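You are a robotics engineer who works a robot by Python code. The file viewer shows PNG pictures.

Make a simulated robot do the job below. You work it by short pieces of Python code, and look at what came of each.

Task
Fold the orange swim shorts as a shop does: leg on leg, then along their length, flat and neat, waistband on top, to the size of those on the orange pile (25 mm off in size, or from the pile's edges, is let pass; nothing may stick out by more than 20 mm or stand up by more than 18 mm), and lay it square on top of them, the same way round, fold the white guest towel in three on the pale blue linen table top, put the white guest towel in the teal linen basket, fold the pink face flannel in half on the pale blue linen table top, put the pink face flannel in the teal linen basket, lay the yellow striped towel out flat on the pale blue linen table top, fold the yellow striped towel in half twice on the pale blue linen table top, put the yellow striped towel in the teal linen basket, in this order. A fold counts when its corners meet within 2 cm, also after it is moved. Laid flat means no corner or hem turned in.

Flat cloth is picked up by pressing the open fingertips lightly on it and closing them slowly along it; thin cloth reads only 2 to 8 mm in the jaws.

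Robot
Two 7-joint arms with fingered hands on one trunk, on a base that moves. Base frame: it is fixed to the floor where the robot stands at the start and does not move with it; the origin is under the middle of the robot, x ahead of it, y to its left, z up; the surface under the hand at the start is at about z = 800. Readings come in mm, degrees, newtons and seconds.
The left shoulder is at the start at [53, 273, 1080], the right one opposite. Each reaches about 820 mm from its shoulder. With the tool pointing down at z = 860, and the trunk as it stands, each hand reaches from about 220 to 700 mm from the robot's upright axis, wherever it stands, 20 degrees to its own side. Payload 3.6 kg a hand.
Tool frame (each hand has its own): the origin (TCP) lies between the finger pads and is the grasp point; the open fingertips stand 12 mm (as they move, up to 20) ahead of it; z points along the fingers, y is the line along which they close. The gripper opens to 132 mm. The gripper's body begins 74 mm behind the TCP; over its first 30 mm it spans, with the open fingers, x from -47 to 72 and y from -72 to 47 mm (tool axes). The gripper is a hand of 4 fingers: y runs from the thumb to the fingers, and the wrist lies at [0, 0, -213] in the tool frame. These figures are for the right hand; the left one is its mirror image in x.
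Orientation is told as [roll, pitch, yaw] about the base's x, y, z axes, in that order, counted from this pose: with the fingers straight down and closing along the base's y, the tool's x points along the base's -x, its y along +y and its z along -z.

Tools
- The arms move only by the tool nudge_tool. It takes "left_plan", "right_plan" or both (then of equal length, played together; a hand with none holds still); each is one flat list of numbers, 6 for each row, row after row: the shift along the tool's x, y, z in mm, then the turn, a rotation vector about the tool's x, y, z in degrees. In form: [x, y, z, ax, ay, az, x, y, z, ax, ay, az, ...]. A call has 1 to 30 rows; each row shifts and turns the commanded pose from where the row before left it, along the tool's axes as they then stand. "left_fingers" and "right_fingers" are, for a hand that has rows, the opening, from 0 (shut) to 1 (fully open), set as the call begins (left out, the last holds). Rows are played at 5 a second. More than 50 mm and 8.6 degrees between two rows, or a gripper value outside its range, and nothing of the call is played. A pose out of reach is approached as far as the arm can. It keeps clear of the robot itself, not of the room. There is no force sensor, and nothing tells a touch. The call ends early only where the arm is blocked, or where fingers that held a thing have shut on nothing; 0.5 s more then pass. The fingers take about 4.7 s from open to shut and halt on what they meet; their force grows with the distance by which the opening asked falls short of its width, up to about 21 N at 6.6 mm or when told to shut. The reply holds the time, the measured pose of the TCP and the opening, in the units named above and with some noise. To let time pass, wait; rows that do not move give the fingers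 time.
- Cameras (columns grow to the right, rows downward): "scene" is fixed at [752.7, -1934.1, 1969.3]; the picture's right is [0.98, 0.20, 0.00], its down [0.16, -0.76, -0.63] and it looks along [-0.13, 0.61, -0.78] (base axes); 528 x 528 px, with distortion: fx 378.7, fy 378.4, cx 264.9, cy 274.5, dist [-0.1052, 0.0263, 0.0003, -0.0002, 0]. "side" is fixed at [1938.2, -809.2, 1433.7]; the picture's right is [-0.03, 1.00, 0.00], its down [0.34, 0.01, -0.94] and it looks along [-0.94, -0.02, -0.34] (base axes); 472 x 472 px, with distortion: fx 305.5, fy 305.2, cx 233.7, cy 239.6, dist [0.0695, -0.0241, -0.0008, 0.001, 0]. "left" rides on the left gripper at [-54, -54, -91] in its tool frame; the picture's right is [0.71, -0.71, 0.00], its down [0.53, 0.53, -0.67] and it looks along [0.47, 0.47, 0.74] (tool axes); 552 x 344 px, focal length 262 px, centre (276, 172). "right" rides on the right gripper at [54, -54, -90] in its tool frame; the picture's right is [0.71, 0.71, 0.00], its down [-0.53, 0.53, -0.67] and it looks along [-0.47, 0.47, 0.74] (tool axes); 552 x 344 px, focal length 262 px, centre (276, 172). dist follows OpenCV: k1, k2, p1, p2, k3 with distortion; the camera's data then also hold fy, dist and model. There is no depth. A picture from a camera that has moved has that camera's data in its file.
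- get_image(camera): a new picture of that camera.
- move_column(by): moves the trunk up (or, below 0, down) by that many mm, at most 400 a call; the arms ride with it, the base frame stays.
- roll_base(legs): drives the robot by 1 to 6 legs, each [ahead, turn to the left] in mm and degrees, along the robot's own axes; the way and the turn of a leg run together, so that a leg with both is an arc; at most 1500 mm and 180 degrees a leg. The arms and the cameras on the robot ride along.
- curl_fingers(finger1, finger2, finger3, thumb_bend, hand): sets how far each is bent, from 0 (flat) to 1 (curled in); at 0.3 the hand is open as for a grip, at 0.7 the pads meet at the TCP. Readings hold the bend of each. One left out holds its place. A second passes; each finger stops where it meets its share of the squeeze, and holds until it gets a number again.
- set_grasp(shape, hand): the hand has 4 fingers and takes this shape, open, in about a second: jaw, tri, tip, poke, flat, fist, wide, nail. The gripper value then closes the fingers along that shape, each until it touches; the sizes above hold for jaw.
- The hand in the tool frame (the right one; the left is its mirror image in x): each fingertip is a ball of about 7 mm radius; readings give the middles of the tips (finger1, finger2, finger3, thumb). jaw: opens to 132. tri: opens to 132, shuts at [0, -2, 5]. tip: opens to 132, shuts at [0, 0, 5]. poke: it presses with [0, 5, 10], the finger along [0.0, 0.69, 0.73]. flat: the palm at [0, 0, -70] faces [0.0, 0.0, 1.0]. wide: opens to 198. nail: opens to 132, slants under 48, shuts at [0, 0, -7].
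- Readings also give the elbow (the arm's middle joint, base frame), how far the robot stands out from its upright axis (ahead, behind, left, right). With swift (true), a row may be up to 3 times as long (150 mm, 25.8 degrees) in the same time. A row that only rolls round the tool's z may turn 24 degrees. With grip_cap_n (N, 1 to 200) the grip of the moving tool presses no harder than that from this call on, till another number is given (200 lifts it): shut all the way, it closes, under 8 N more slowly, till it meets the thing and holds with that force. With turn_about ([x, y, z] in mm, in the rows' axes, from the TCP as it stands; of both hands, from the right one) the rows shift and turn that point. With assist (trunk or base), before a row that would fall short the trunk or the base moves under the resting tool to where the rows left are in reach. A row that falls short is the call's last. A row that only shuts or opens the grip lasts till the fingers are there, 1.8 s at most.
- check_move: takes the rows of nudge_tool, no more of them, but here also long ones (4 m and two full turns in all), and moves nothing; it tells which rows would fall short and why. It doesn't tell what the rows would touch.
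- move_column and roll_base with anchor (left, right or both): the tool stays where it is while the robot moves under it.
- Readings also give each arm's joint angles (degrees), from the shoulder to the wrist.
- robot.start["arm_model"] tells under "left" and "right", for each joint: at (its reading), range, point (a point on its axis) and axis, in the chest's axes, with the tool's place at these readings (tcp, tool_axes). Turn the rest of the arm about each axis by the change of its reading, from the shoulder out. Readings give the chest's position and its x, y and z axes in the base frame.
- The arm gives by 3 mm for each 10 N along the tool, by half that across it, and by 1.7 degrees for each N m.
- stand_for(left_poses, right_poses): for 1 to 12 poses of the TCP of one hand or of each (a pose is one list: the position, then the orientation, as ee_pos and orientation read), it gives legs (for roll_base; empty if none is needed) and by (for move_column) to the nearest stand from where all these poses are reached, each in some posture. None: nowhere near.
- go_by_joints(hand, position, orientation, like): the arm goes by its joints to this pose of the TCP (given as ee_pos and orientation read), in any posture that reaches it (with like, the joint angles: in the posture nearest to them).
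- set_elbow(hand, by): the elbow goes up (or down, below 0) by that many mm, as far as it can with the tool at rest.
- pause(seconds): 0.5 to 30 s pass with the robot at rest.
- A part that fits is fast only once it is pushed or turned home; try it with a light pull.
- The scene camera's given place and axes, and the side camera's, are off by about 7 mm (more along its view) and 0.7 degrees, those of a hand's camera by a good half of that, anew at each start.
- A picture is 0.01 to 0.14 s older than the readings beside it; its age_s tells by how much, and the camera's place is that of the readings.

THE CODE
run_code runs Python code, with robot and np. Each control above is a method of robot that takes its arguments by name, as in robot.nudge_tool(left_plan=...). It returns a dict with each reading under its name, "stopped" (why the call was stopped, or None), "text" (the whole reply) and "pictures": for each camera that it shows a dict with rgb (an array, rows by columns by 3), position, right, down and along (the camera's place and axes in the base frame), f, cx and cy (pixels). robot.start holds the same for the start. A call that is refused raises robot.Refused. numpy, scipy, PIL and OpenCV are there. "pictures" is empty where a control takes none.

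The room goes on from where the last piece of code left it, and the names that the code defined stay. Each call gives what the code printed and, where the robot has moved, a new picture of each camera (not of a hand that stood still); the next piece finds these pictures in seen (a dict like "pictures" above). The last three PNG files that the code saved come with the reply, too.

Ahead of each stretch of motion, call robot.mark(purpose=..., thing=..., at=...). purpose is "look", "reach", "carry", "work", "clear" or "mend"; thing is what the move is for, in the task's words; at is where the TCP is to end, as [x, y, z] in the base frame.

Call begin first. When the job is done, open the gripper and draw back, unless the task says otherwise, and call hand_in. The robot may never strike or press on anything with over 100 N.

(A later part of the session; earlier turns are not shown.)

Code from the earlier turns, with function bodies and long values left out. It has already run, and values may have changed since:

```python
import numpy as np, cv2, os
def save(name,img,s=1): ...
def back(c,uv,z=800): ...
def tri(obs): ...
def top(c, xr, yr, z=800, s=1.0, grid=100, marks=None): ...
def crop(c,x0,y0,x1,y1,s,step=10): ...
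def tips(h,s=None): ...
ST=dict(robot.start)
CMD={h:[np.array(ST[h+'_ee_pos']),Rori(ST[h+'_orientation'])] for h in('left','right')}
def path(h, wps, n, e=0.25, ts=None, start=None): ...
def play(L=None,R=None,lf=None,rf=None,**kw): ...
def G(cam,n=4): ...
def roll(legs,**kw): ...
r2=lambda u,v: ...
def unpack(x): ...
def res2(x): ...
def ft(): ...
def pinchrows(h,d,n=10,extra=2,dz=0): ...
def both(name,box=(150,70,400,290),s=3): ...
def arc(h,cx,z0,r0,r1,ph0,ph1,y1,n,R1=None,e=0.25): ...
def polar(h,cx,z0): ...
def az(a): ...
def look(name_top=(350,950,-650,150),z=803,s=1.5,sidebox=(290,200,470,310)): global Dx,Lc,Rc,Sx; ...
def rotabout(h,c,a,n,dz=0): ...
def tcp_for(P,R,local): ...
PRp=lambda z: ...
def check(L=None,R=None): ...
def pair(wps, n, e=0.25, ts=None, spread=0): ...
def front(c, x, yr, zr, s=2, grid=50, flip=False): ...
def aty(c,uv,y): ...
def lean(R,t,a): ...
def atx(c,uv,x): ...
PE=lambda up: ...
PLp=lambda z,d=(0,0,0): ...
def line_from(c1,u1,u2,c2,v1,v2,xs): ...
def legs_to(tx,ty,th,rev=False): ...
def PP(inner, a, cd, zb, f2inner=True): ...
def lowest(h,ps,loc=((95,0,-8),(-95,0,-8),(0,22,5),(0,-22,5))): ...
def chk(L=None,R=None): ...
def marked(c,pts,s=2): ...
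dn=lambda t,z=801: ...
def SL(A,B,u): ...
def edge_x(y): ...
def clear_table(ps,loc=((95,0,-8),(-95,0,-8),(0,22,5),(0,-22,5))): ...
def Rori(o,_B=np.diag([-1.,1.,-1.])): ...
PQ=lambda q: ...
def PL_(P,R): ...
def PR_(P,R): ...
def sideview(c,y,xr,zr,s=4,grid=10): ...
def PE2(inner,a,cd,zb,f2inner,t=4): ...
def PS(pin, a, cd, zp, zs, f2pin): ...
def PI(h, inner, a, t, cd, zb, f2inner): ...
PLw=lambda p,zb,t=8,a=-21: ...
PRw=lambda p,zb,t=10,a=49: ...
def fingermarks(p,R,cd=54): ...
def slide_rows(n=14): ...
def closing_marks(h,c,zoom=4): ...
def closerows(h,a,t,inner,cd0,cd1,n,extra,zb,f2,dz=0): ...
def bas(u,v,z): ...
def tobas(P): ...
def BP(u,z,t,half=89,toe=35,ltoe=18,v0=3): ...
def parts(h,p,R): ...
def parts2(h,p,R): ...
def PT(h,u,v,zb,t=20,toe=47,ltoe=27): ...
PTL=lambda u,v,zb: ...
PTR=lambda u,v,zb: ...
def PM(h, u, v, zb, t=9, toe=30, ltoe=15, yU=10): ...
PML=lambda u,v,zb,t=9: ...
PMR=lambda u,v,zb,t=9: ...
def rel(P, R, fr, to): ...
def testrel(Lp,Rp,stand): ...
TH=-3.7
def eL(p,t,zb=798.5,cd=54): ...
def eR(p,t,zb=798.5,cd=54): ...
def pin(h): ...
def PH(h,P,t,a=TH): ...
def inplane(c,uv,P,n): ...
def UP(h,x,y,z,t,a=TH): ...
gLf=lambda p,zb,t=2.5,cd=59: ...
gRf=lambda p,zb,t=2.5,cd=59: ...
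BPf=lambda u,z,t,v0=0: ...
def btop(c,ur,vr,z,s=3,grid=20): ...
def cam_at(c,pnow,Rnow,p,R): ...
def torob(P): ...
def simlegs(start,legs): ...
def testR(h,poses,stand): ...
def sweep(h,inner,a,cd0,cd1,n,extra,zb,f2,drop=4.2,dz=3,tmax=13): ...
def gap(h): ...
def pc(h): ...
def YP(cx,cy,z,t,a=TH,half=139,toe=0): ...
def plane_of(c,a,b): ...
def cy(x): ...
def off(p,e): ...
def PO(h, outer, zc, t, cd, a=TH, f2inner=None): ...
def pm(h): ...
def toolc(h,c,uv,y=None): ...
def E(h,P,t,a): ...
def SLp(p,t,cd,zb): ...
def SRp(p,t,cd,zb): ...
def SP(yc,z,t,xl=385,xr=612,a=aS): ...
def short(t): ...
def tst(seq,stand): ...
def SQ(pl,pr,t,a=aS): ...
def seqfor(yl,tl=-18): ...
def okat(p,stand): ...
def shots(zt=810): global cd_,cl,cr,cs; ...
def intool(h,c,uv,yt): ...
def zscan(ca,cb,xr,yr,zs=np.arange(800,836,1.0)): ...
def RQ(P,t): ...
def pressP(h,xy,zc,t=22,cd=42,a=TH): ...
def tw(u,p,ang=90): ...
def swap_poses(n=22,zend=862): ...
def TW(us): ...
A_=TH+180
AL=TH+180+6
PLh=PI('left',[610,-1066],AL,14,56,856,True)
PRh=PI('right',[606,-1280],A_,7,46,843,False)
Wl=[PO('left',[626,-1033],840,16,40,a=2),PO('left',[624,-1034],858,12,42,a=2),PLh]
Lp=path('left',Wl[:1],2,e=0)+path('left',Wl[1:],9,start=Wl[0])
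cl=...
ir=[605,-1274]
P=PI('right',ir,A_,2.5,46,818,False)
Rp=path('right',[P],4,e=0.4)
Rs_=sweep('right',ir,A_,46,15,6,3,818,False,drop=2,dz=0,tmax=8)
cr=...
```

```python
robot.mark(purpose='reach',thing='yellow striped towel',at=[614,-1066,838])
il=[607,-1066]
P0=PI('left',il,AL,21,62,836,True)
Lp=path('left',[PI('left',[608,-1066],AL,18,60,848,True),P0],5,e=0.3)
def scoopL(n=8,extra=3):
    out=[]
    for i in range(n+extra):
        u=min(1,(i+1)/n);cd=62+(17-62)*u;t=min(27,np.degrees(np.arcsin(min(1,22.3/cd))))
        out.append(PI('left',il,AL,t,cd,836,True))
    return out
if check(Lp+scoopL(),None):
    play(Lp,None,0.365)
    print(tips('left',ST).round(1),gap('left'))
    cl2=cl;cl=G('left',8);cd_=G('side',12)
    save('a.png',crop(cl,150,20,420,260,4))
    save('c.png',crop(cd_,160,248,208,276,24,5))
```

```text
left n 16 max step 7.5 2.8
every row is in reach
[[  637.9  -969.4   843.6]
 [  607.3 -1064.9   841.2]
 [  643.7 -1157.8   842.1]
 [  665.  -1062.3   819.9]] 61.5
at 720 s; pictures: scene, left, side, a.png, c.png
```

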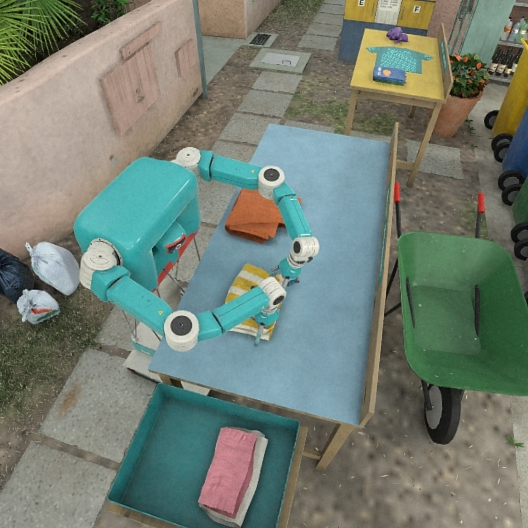

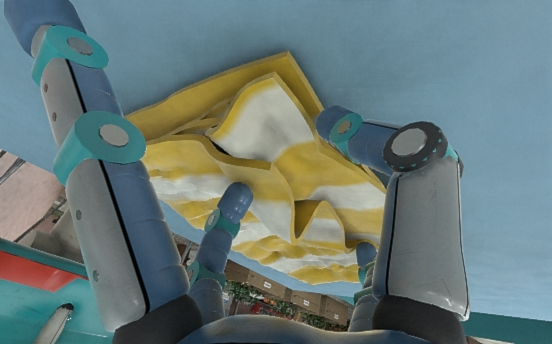

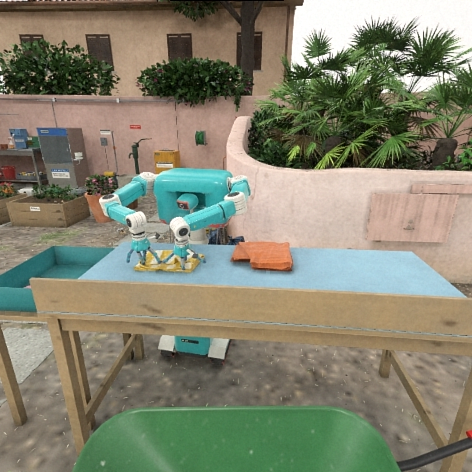

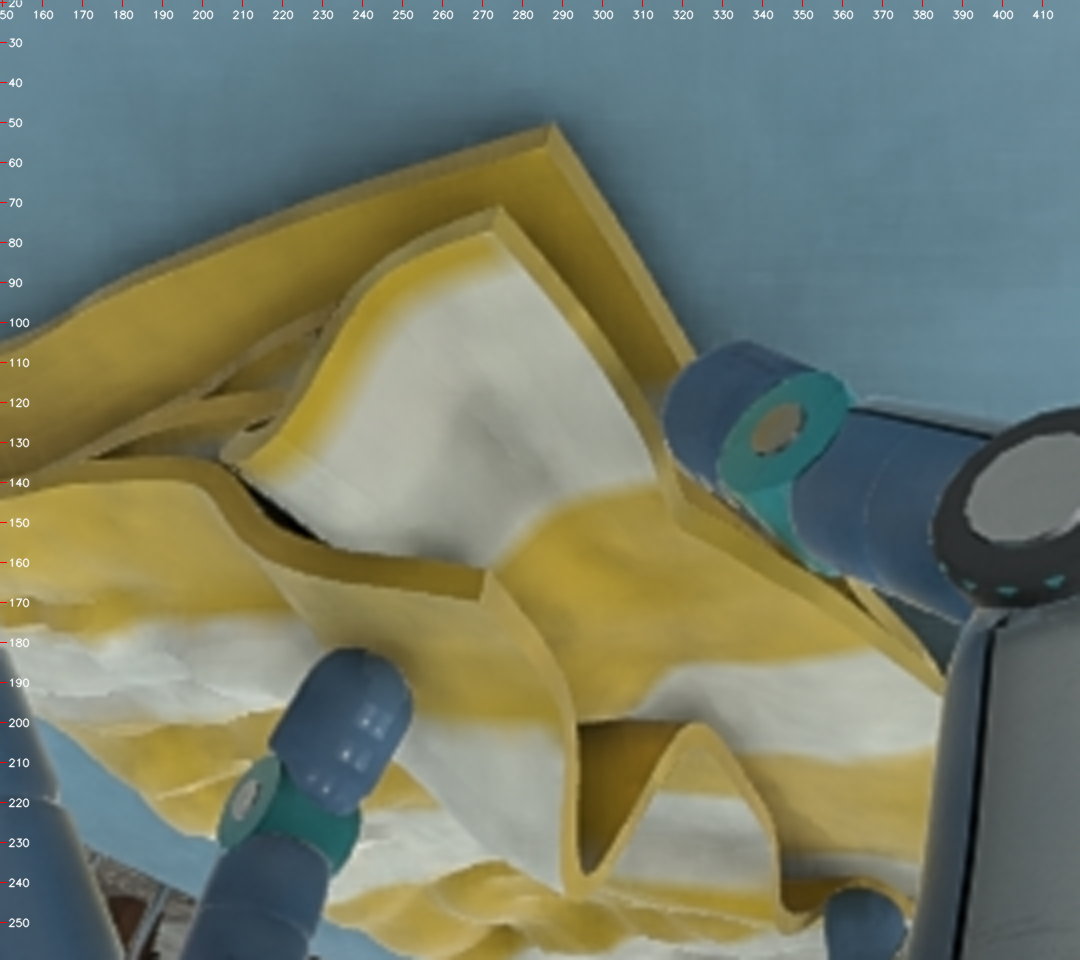

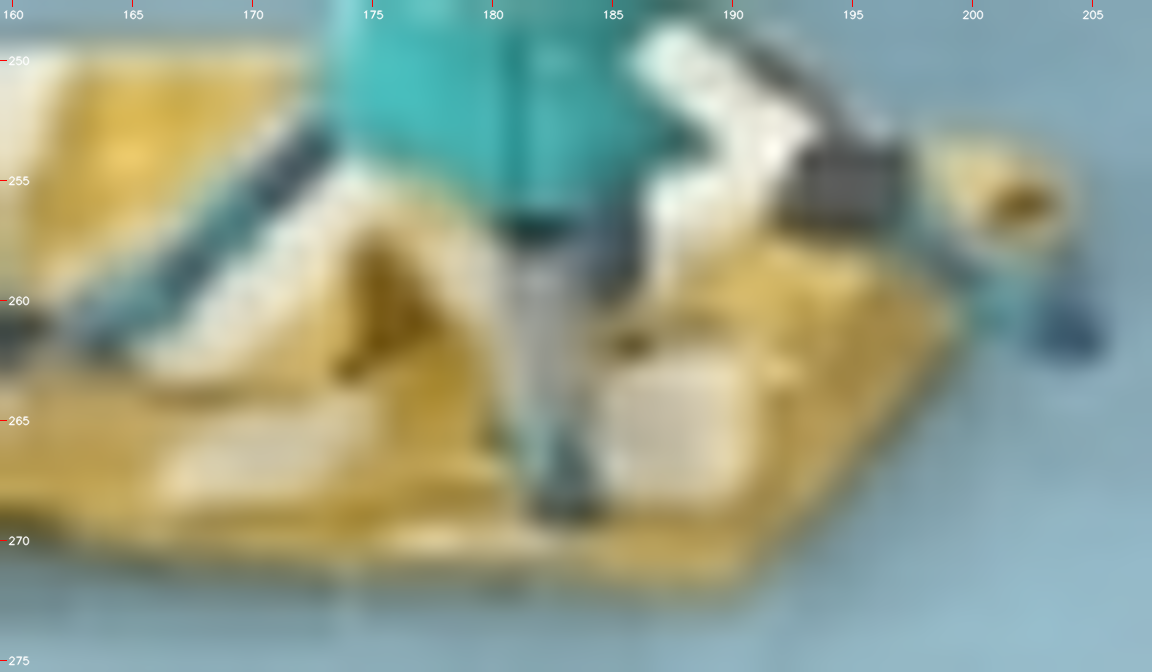

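```python
for n,a_,b_ in[('C1',[287,30],[287.5,50]),('C3',[278,47],[274,71.5]),('C4',[278,135.5],[271,161]),('bound',[293,172],[291,200]),('peak',[297,213],[294,243]),('crest',[219,107],[205,133]),('stripe3',[314,111],[313,140]),('valley',[320,176],[323,201])]:
    X,e=tri([(cl2,a_),(cl,b_)]);print(n,X.round(1),e)
```

```text
C1 [  658.4 -1033.8   797.8] [0.0, 0.0]
C3 [  654.2 -1034.1   809.2] [0.1, 0.1]
C4 [  624.1 -1067.9   822.7] [1.1, 1.1]
bound [  616.2 -1093.8   829.9] [0.1, 0.1]
peak [  606.8 -1112.7   847.7] [0.4, 0.4]
crest [  617.9 -1031.7   829.5] [0.6, 0.6]
stripe3 [  648.  -1070.9   815.2] [0.7, 0.7]
valley [  617.5 -1119.7   816.4] [0.2, 0.2]
at 720 s; pictures: none, as the robot has not moved
```

```python
Pa=PI('left',[597,-1079],AL,13,62,829,True);Pb=PI('left',[597,-1079],AL,8,62,821,True);il=[604,-1061];Pc=PI('left',il,AL,8,62,821,True)
Lp=path('left',[Pa,Pb],4,e=0.2)+path('left',[Pc],4,start=Pb,e=0.3)
Ls_=sweep('left',il,AL,62,19,7,3,821,True,drop=8.5,dz=3,tmax=22)
if check(Lp+Ls_,None):
    play(Lp,None);print(tips('left',ST).round(1));c1_=G('left',6)
    save('a.png',crop(c1_,150,20,420,260,4))
```

```text
left n 18 max step 9.0 4.0
every row is in reach
[[  633.1  -964.6   836. ]
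 [  603.4 -1060.7   827.9]
 [  639.7 -1153.    834.6]
 [  665.1 -1057.4   818.3]]
at 723 s; pictures: scene, left, side, a.png
```

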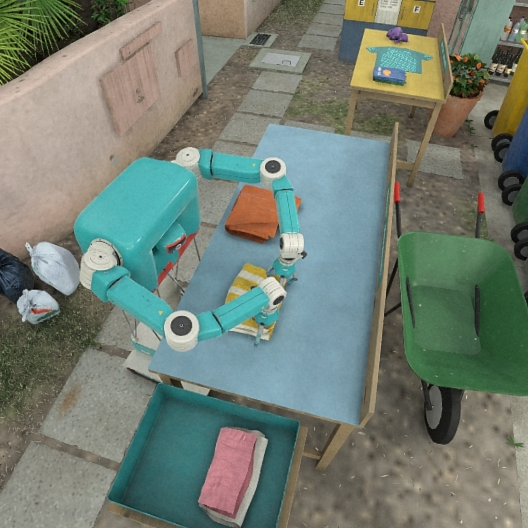

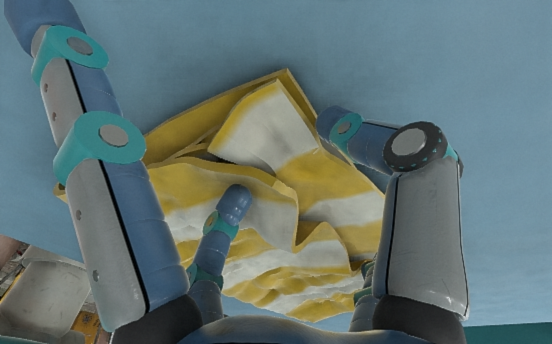

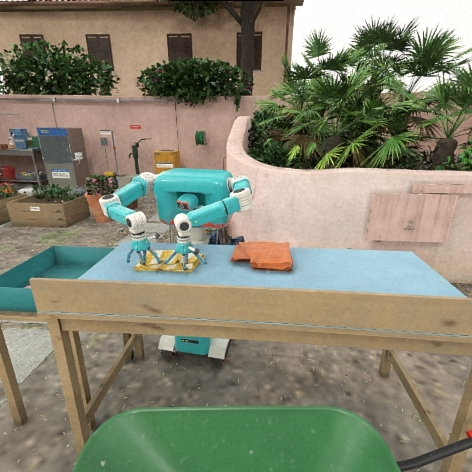

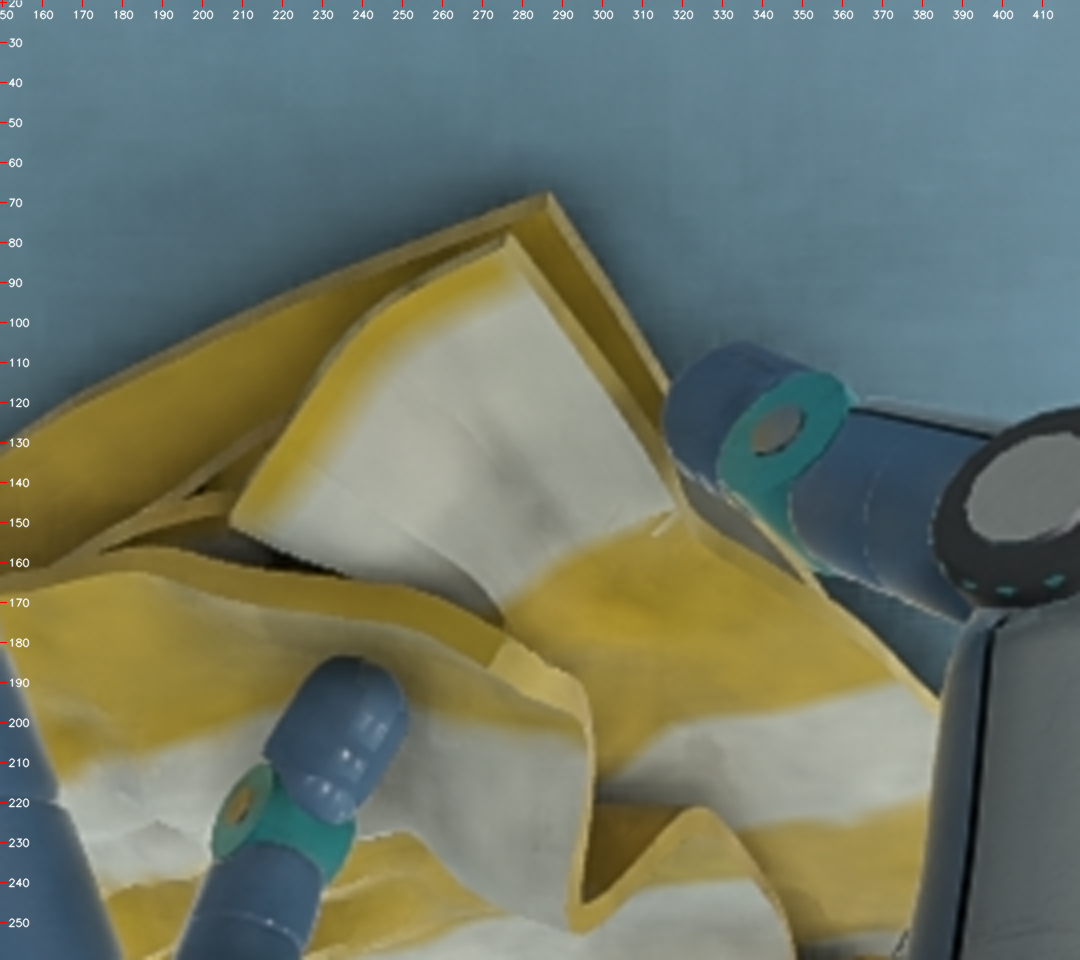

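```python
play(Ls_,None,0)
print(tips('left',ST).round(1),gap('left'),ST['left_fingertips'])
cl=G('left',8);cd_=G('side',12);cr=G('right',6)
save('a.png',crop(cl,130,20,420,260,4))
save('c.png',crop(cd_,128,248,208,276,16,5))
```

```text
[[  612.1  -971.3   834.4]
 [  600.6 -1059.7   829.6]
 [  618.8 -1147.2   833.2]
 [  616.9 -1059.2   824.1]] 17.2 [[-88.2, -0.7, -3.4], [-0.4, 11.6, 6.9], [87.8, -0.6, -1.7], [-0.2, -5.6, 5.9]]
at 725 s; pictures: scene, left, side, a.png, c.png
```

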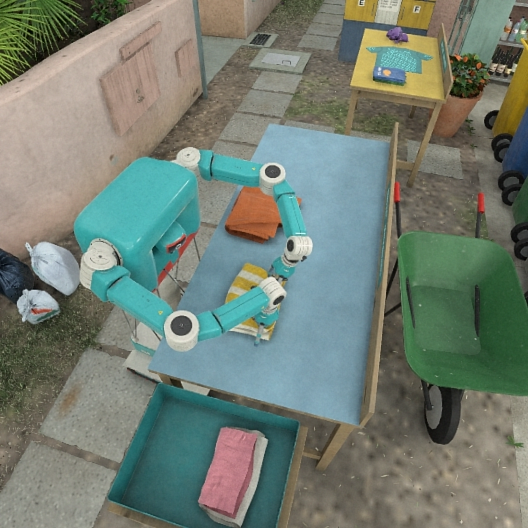

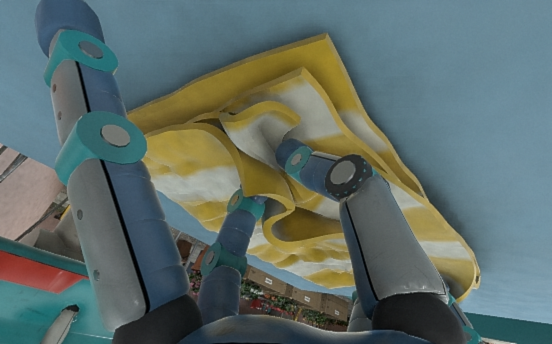

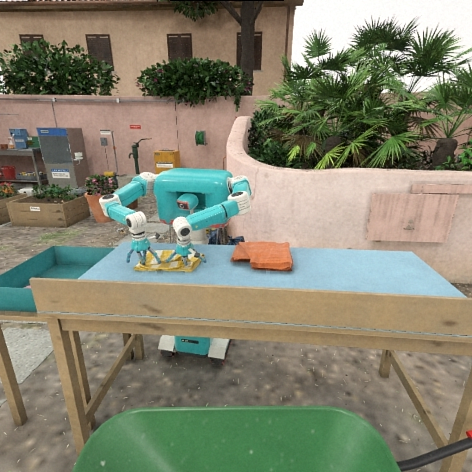

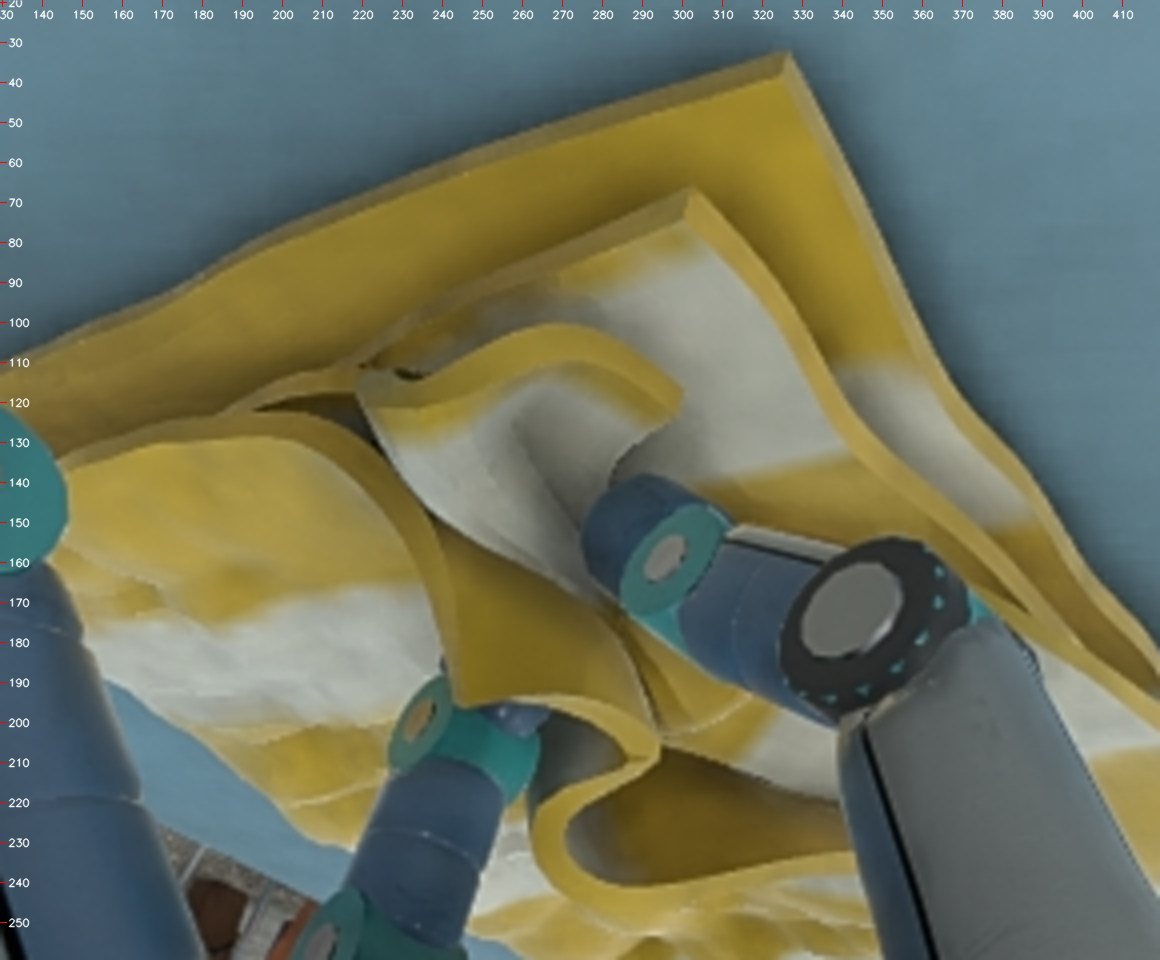

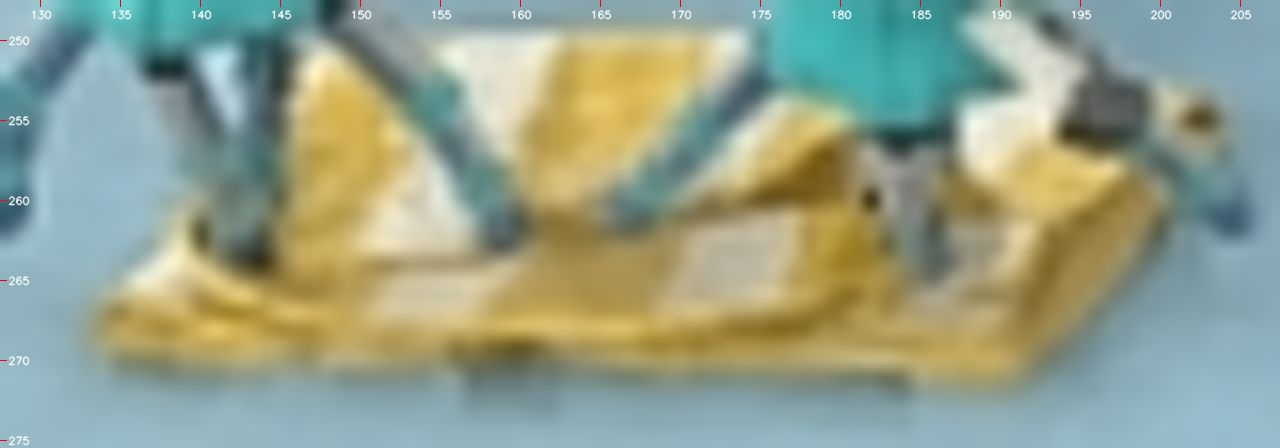

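```python
F=np.array(ST['left_fingertips']);kL=(F[1]+F[3])/2
def POr(x,z,t,cd):return PO('right',[x,-1275.5],z,t,cd,a=A_,f2inner=False)
Ro=[POr(616,822,12,14),POr(616,823,17,20),POr(615,823,21,29),POr(613,823,22,38),POr(611,823,22,40),POr(609,823,22,40)]
Rc=[POr(609-2*u,823+3*u,22,40-26*u) for u in(0.2,0.4,0.6,0.8,1,1,1,1)]
if check(None,Ro+Rc):
    play(None,Ro,None,0.2);c1_=G('right',4);print(tips('right',ST).round(1))
    save('a.png',crop(c1_,170,40,420,260,4))
```

```text
right n 14 max step 6.3 5.0
every row is in reach
[[  600.9 -1181.2   843.7]
 [  607.9 -1276.9   823.9]
 [  589.5 -1371.3   844.7]
 [  571.1 -1274.4   838.6]]
at 727 s; pictures: scene, right, side, a.png
```

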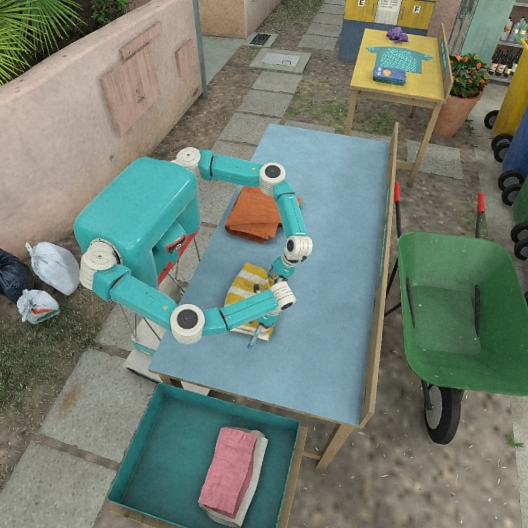

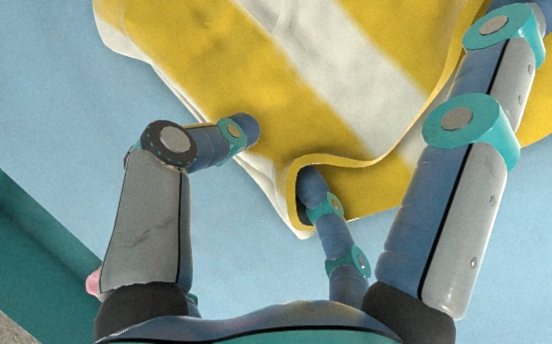

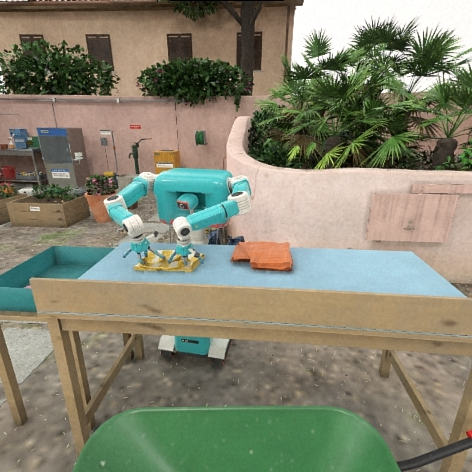

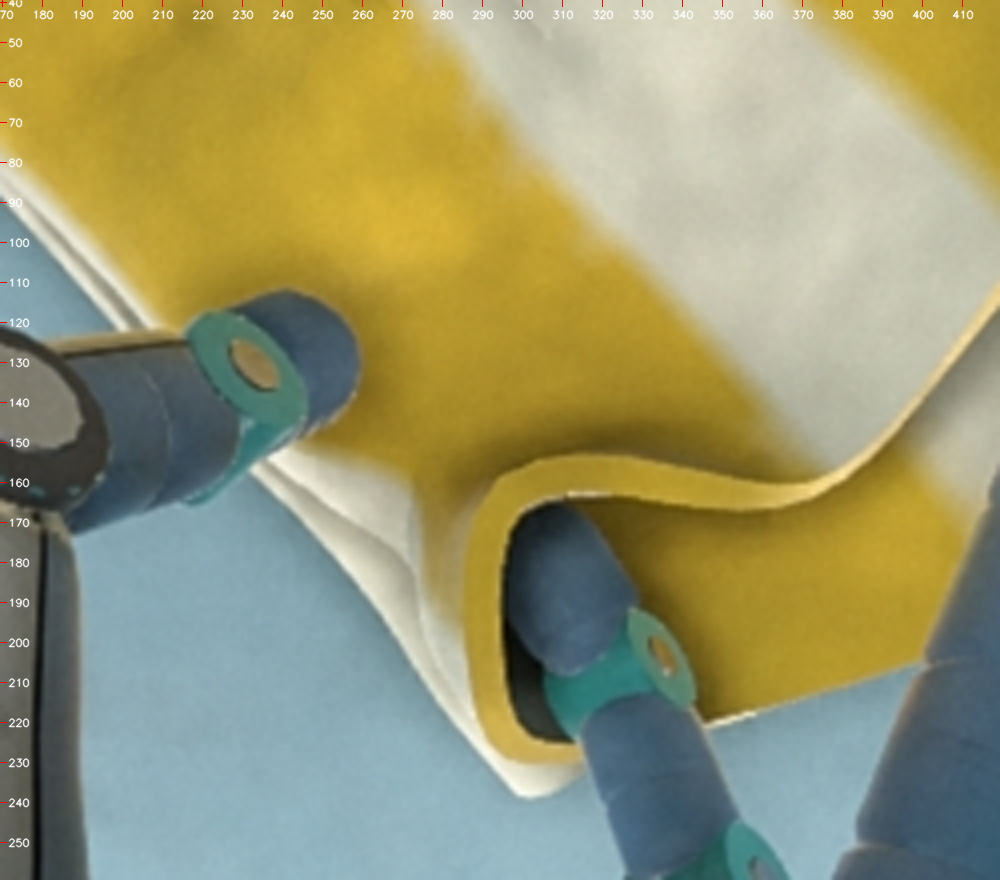

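```python
Ra=[POr(609,823,14,40),POr(609,822.5,7,40)]
Rc=[POr(609,822.5+1*u,7+3*u,40-24*u) for u in(0.2,0.4,0.6,0.8,1,1,1,1)]
if check(None,Ra+Rc):
    play(None,Ra);play(None,Rc,None,0);print(tips('right',ST).round(1),gap('right'),ST['right_fingertips'])
    cr=G('right',6)
    save('a.png',crop(cr,170,40,420,260,4))
```

```text
right n 10 max step 3.0 8.0
every row is in reach
[[  608.8 -1189.7   831.5]
 [  603.7 -1275.6   820.9]
 [  596.6 -1364.1   833.3]
 [  596.8 -1275.5   825.5]] 8.3 [[86.6, 1.5, -1.0], [0.5, 3.7, 9.4], [-88.2, 0.0, -2.5], [0.2, -3.9, 6.1]]
at 730 s; pictures: scene, right, side, a.png
```

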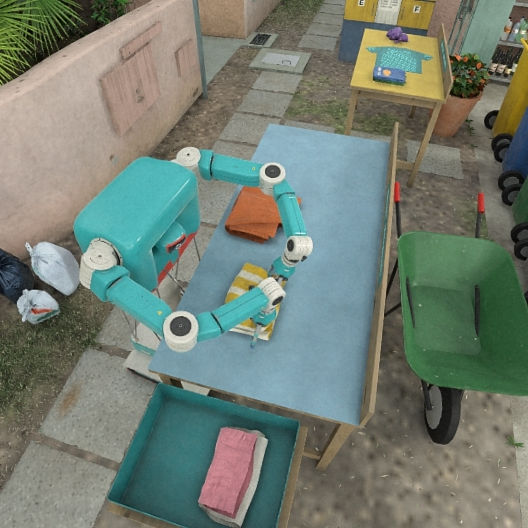

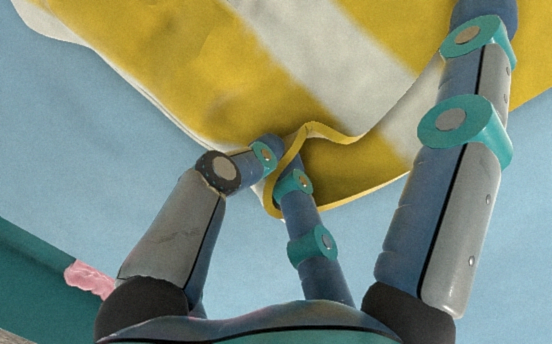

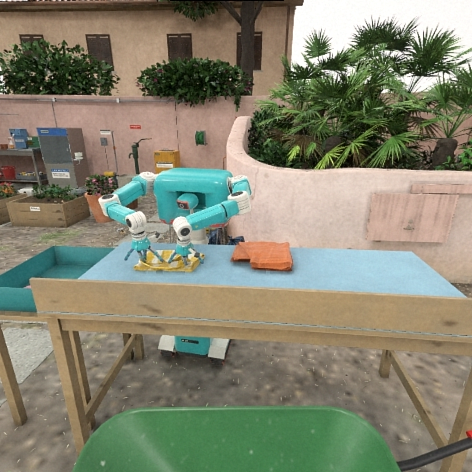

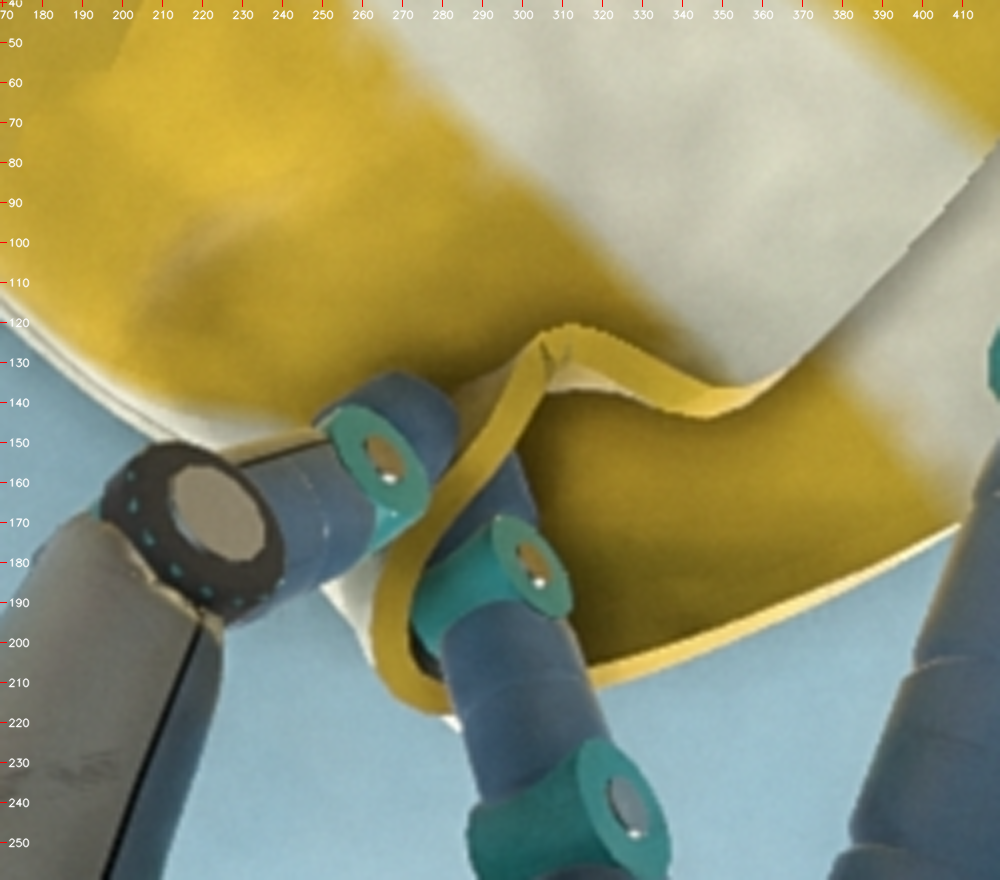

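```python
F=np.array(ST['right_fingertips']);kR=(F[1]+F[3])/2
robot.mark(purpose='mend',thing='yellow striped towel',at=[480,-1150,985])
pl=pc('left');pr=pc('right');print(pl,pr)
Lp=path('left',[PH('left',pl+[0,2,16],-17,TH+4),PH('left',[600,-1048,872],-14,TH+2)],7)
Rp=path('right',[PH('right',pr+[3,0,16],-11),PH('right',[602,-1276,870],-14)],7)
if check(Lp,Rp):
    play(Lp,Rp);print(pm('left'),pm('right'),gap('left'),gap('right'))
    cl=G('left',6);cr=G('right',6);cd_=G('side',12)
    save('a.png',np.hstack([crop(cl,130,20,420,280,3),crop(cr,170,20,420,280,3)]))
    save('c.png',crop(cd_,128,240,208,276,16,5))
```

```text
[  609.49 -1060.48   827.27] [  600.59 -1274.61   822.2 ]
left n 7 max step 10.9 2.0
right n 7 max step 8.0 0.7
every row is in reach
[  600.35 -1047.09   871.22] [  601.04 -1277.05   870.21] 16.5 8.3
at 732 s; pictures: scene, right, left, side, a.png, c.png
```

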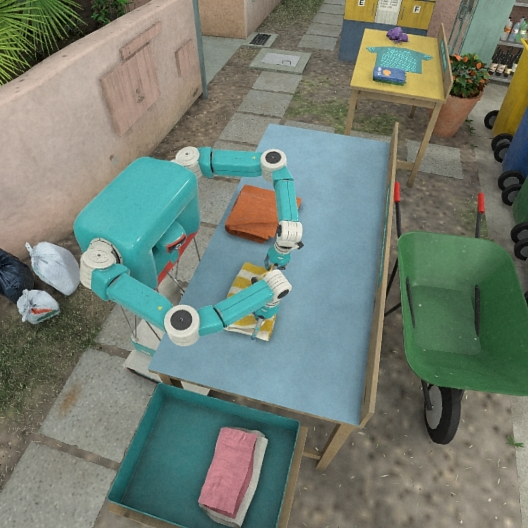

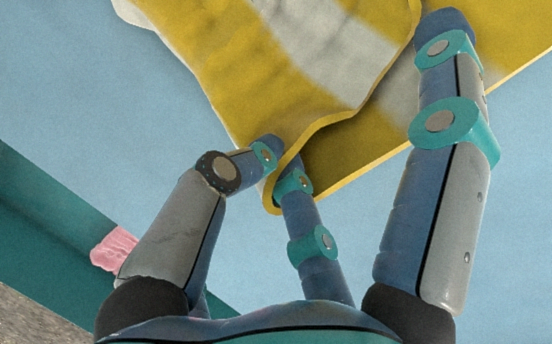

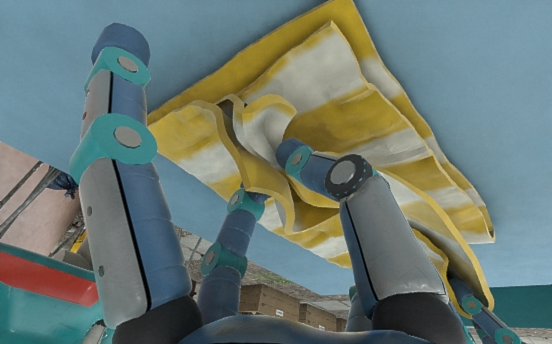

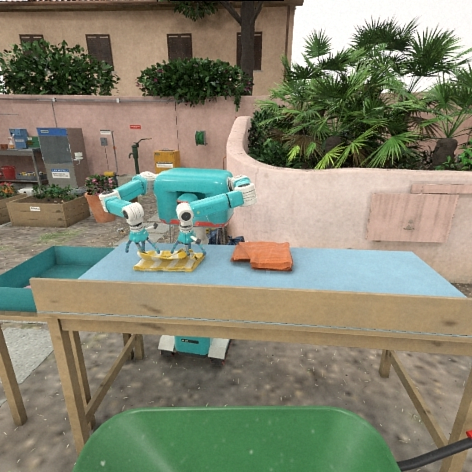

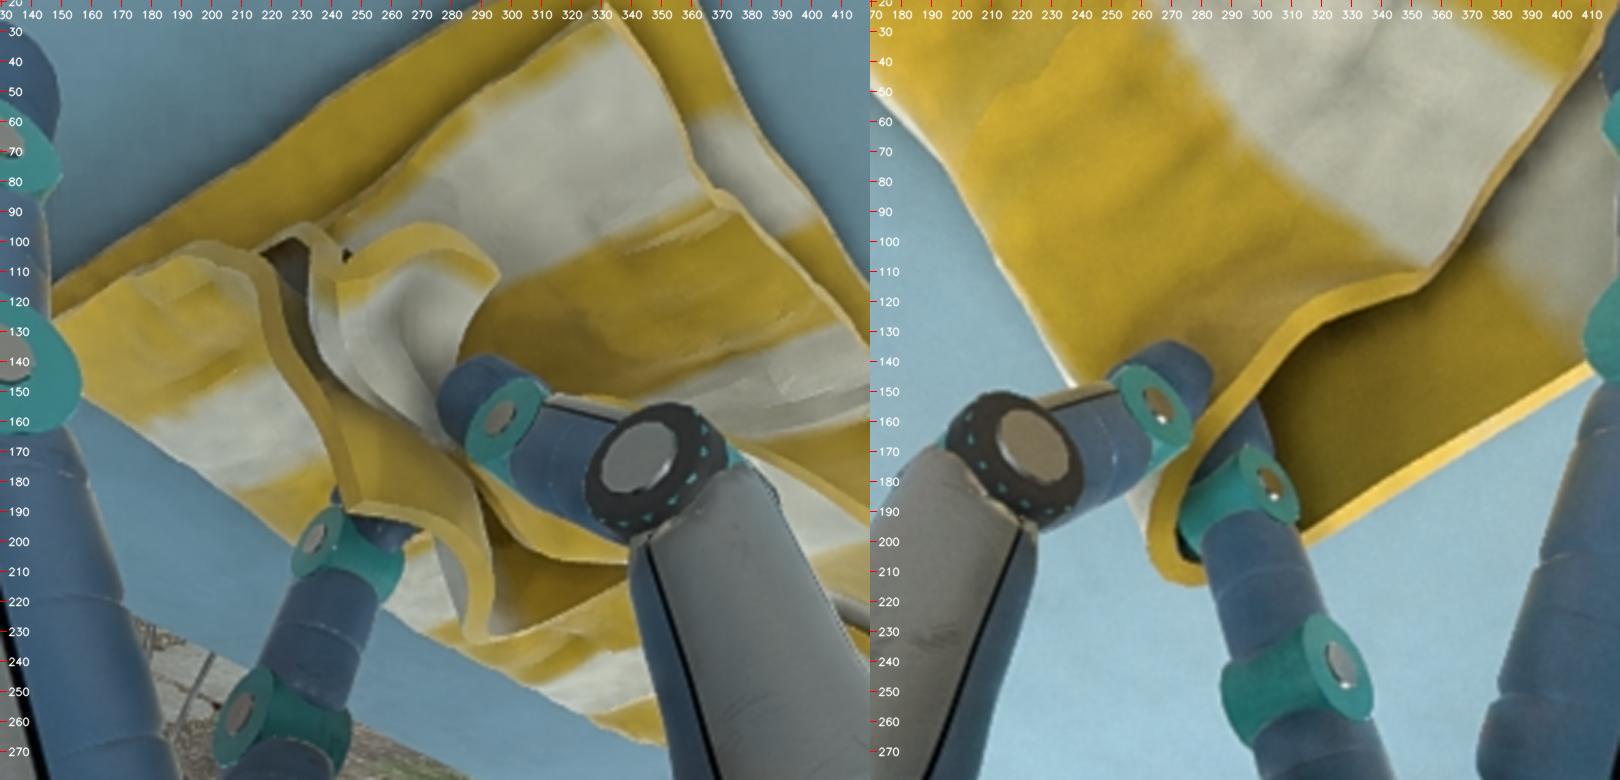

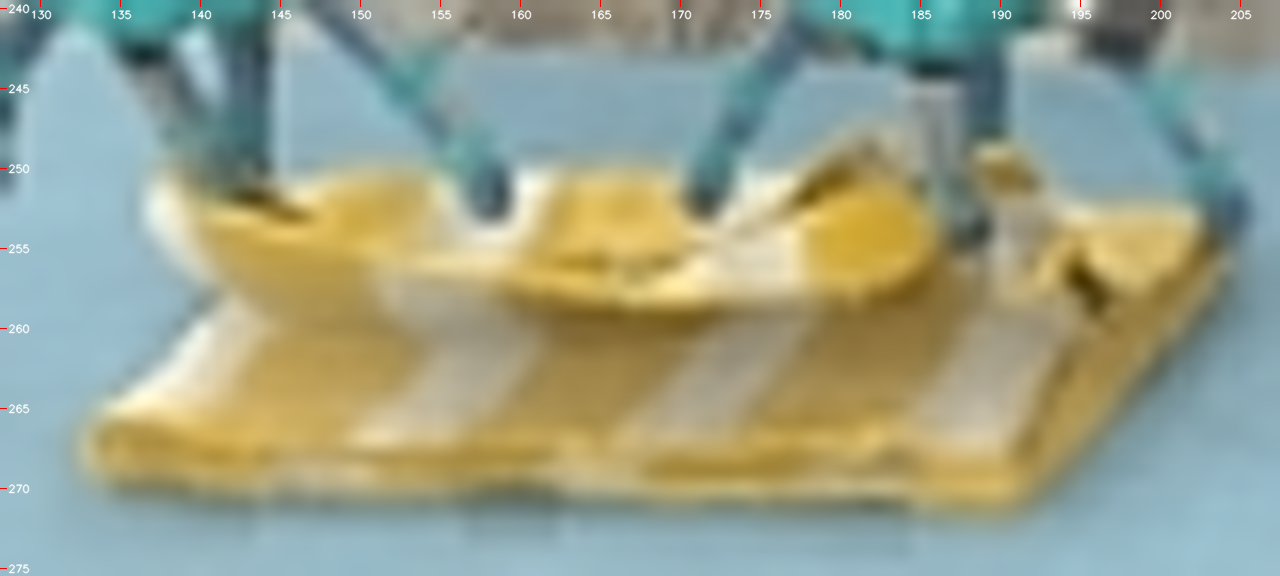

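```python
robot.mark(purpose='mend',thing='yellow striped towel',at=[310,-1132,818])
Lp=path('left',[PH('left',[585,-1040,903],-9,TH),PH('left',[556,-1034,928],-3,TH)],8)
Rp=path('right',[PH('right',[588,-1280,908],-9),PH('right',[556,-1282,938],-3)],8)
cur=tuple(ST['robot x, y, heading']);st2=simlegs(cur,[[-132,0]])[0];print(st2)
print(tst([(PH('left',[380,-1006,890],6),PH('right',[365,-1258,900],6)),(PH('left',[320,-1004,815],15),PH('right',[298,-1256,815],15)),(PH('left',[275,-1002,825],4),PH('right',[255,-1254,825],4))],st2))
if check(Lp,Rp):
    play(Lp,Rp);print(gap('left'),gap('right'))
    if gap('right')>7.8:
        r=roll([[-132,0]]);print(r['stopped'],ST['robot x, y, heading'],pm('left'),pm('right'),gap('left'),gap('right'))
    cur=tuple(ST['robot x, y, heading'])
    cl=G('left',6);cr=G('right',6);cd_=G('side',12);cs=G('scene',8)
    save('a.png',np.hstack([crop(cl,110,0,440,300,2.6),crop(cr,130,0,460,300,2.6)]))
    save('c.png',np.hstack([crop(cd_,128,215,215,276,11,5),crop(cs,200,235,305,347,6)[:671]]))
```

```text
(-16, -1053, -10.8)
['every row is in reach']
left n 8 max step 11.2 1.6
right n 8 max step 12.8 1.6
every row is in reach
18.0 8.3
None [-11.4, -1050.5, -10.8] [  427.4  -1006.23   927.56] [  426.37 -1257.09   938.87] 18.0 8.3
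at 737 s; pictures: scene, right, left, side, a.png, c.png
```

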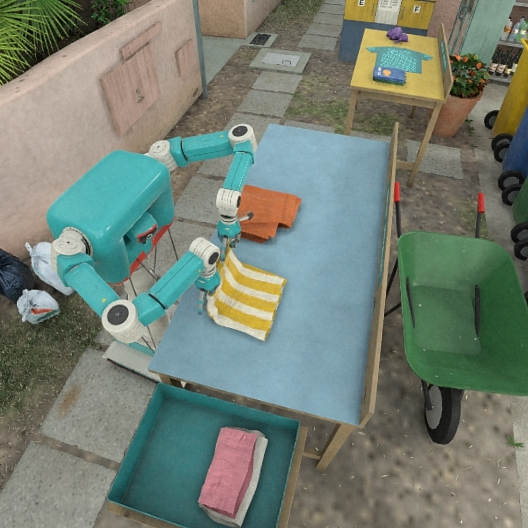

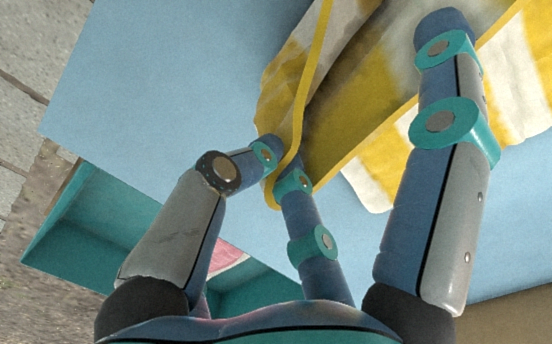

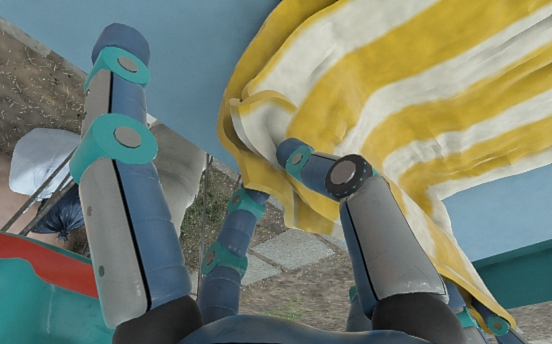

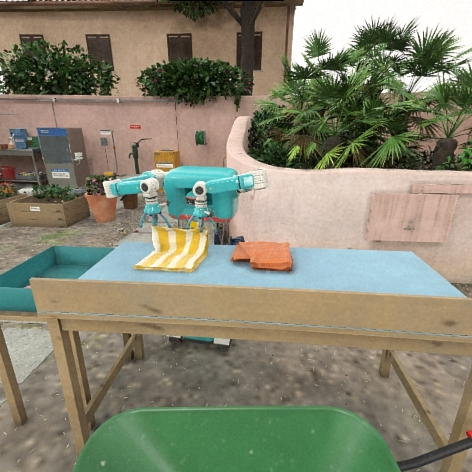

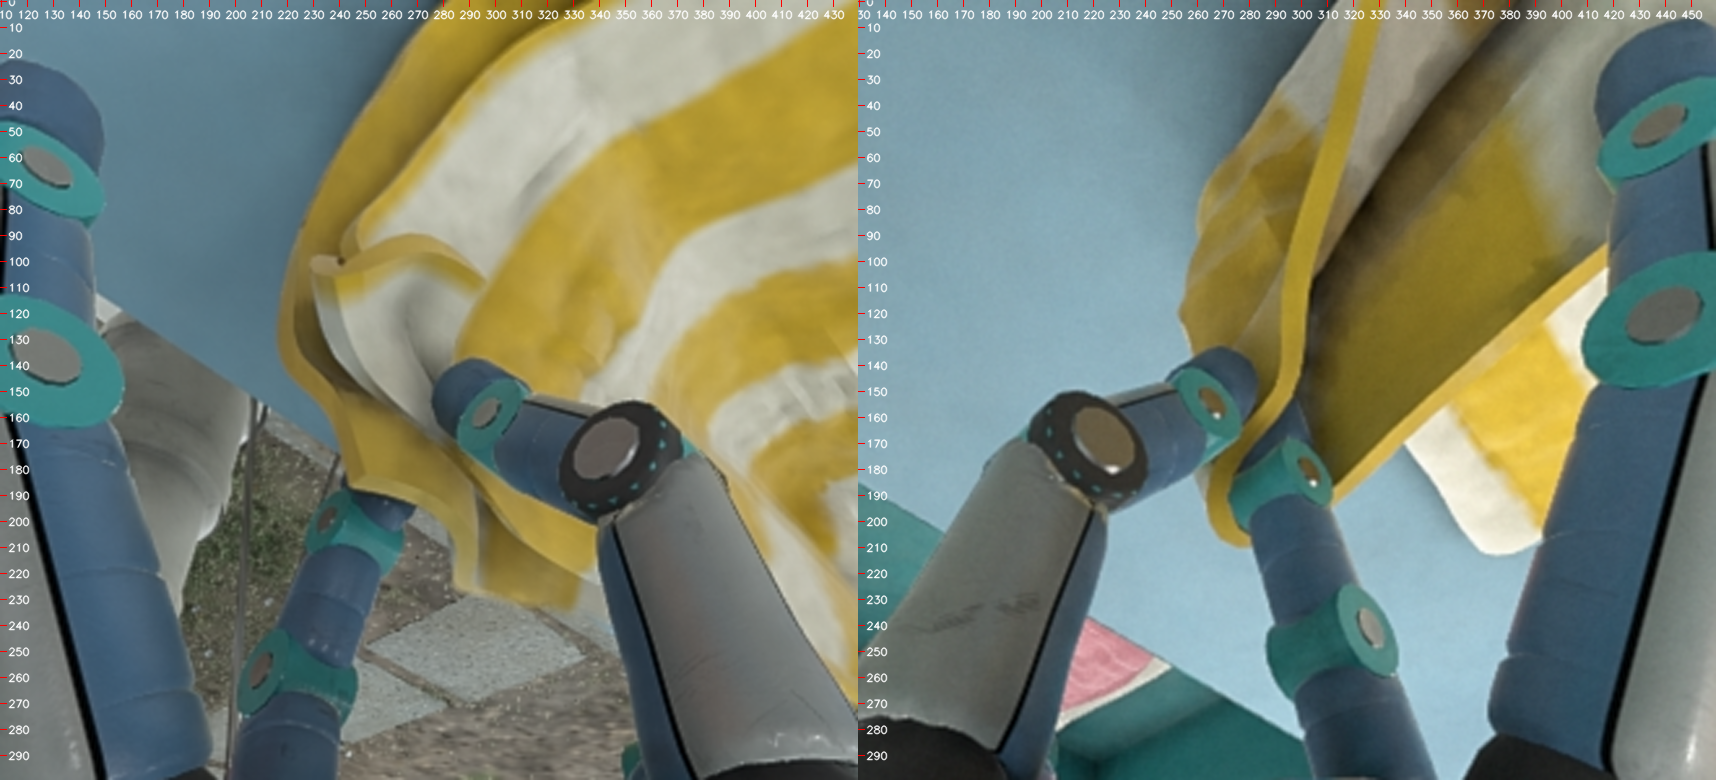

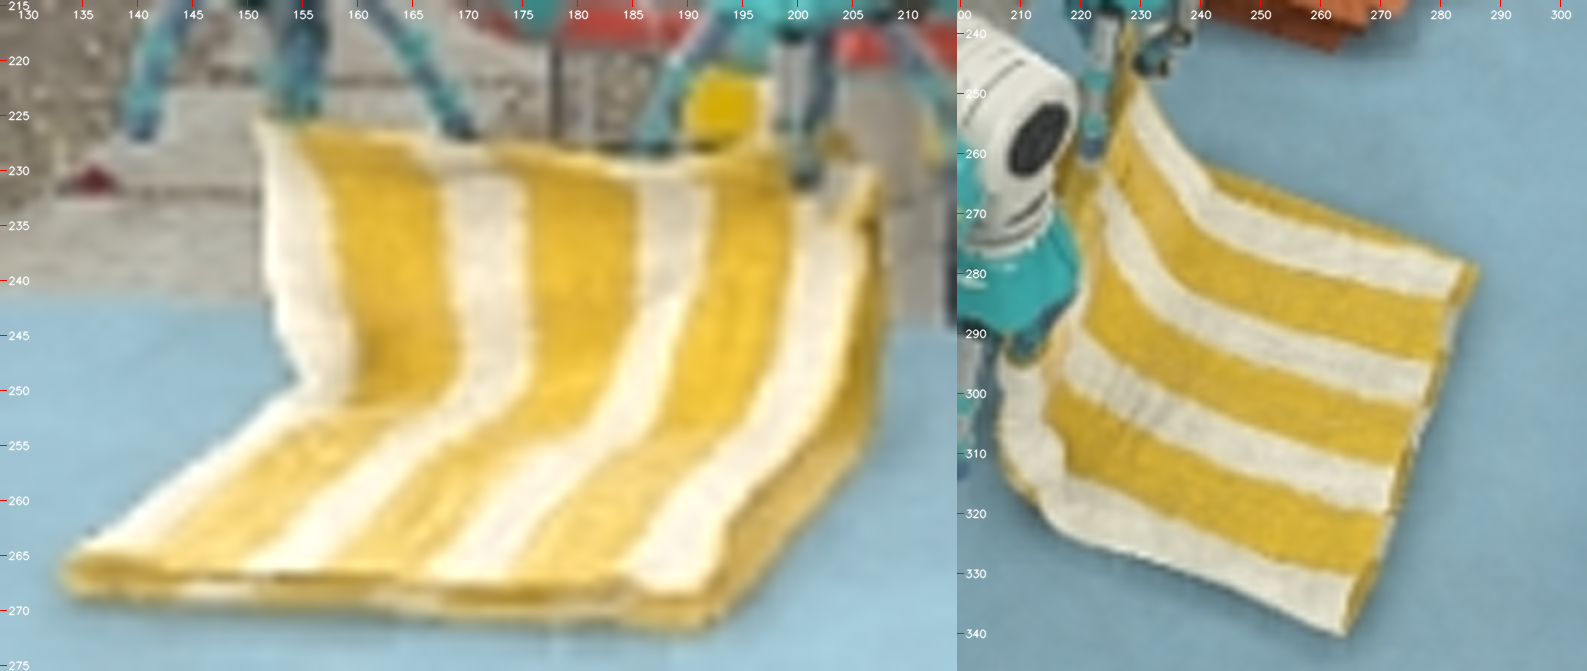

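```python
save('a.png',top(cs,(400,720),(-1360,-940),806,2.4,25))
print(back(cs,[286.3,278.8],801),back(cs,[283.3,277.5],810),back(cs,[264,340],805))
print(back(cr,[378,212],806))
```

```text
[  665.07 -1032.32   801.  ] [  653.31 -1035.4    810.  ] [  634.38 -1314.79   805.  ]
[  639.32 -1313.05   806.  ]
at 737 s; pictures: a.png
```

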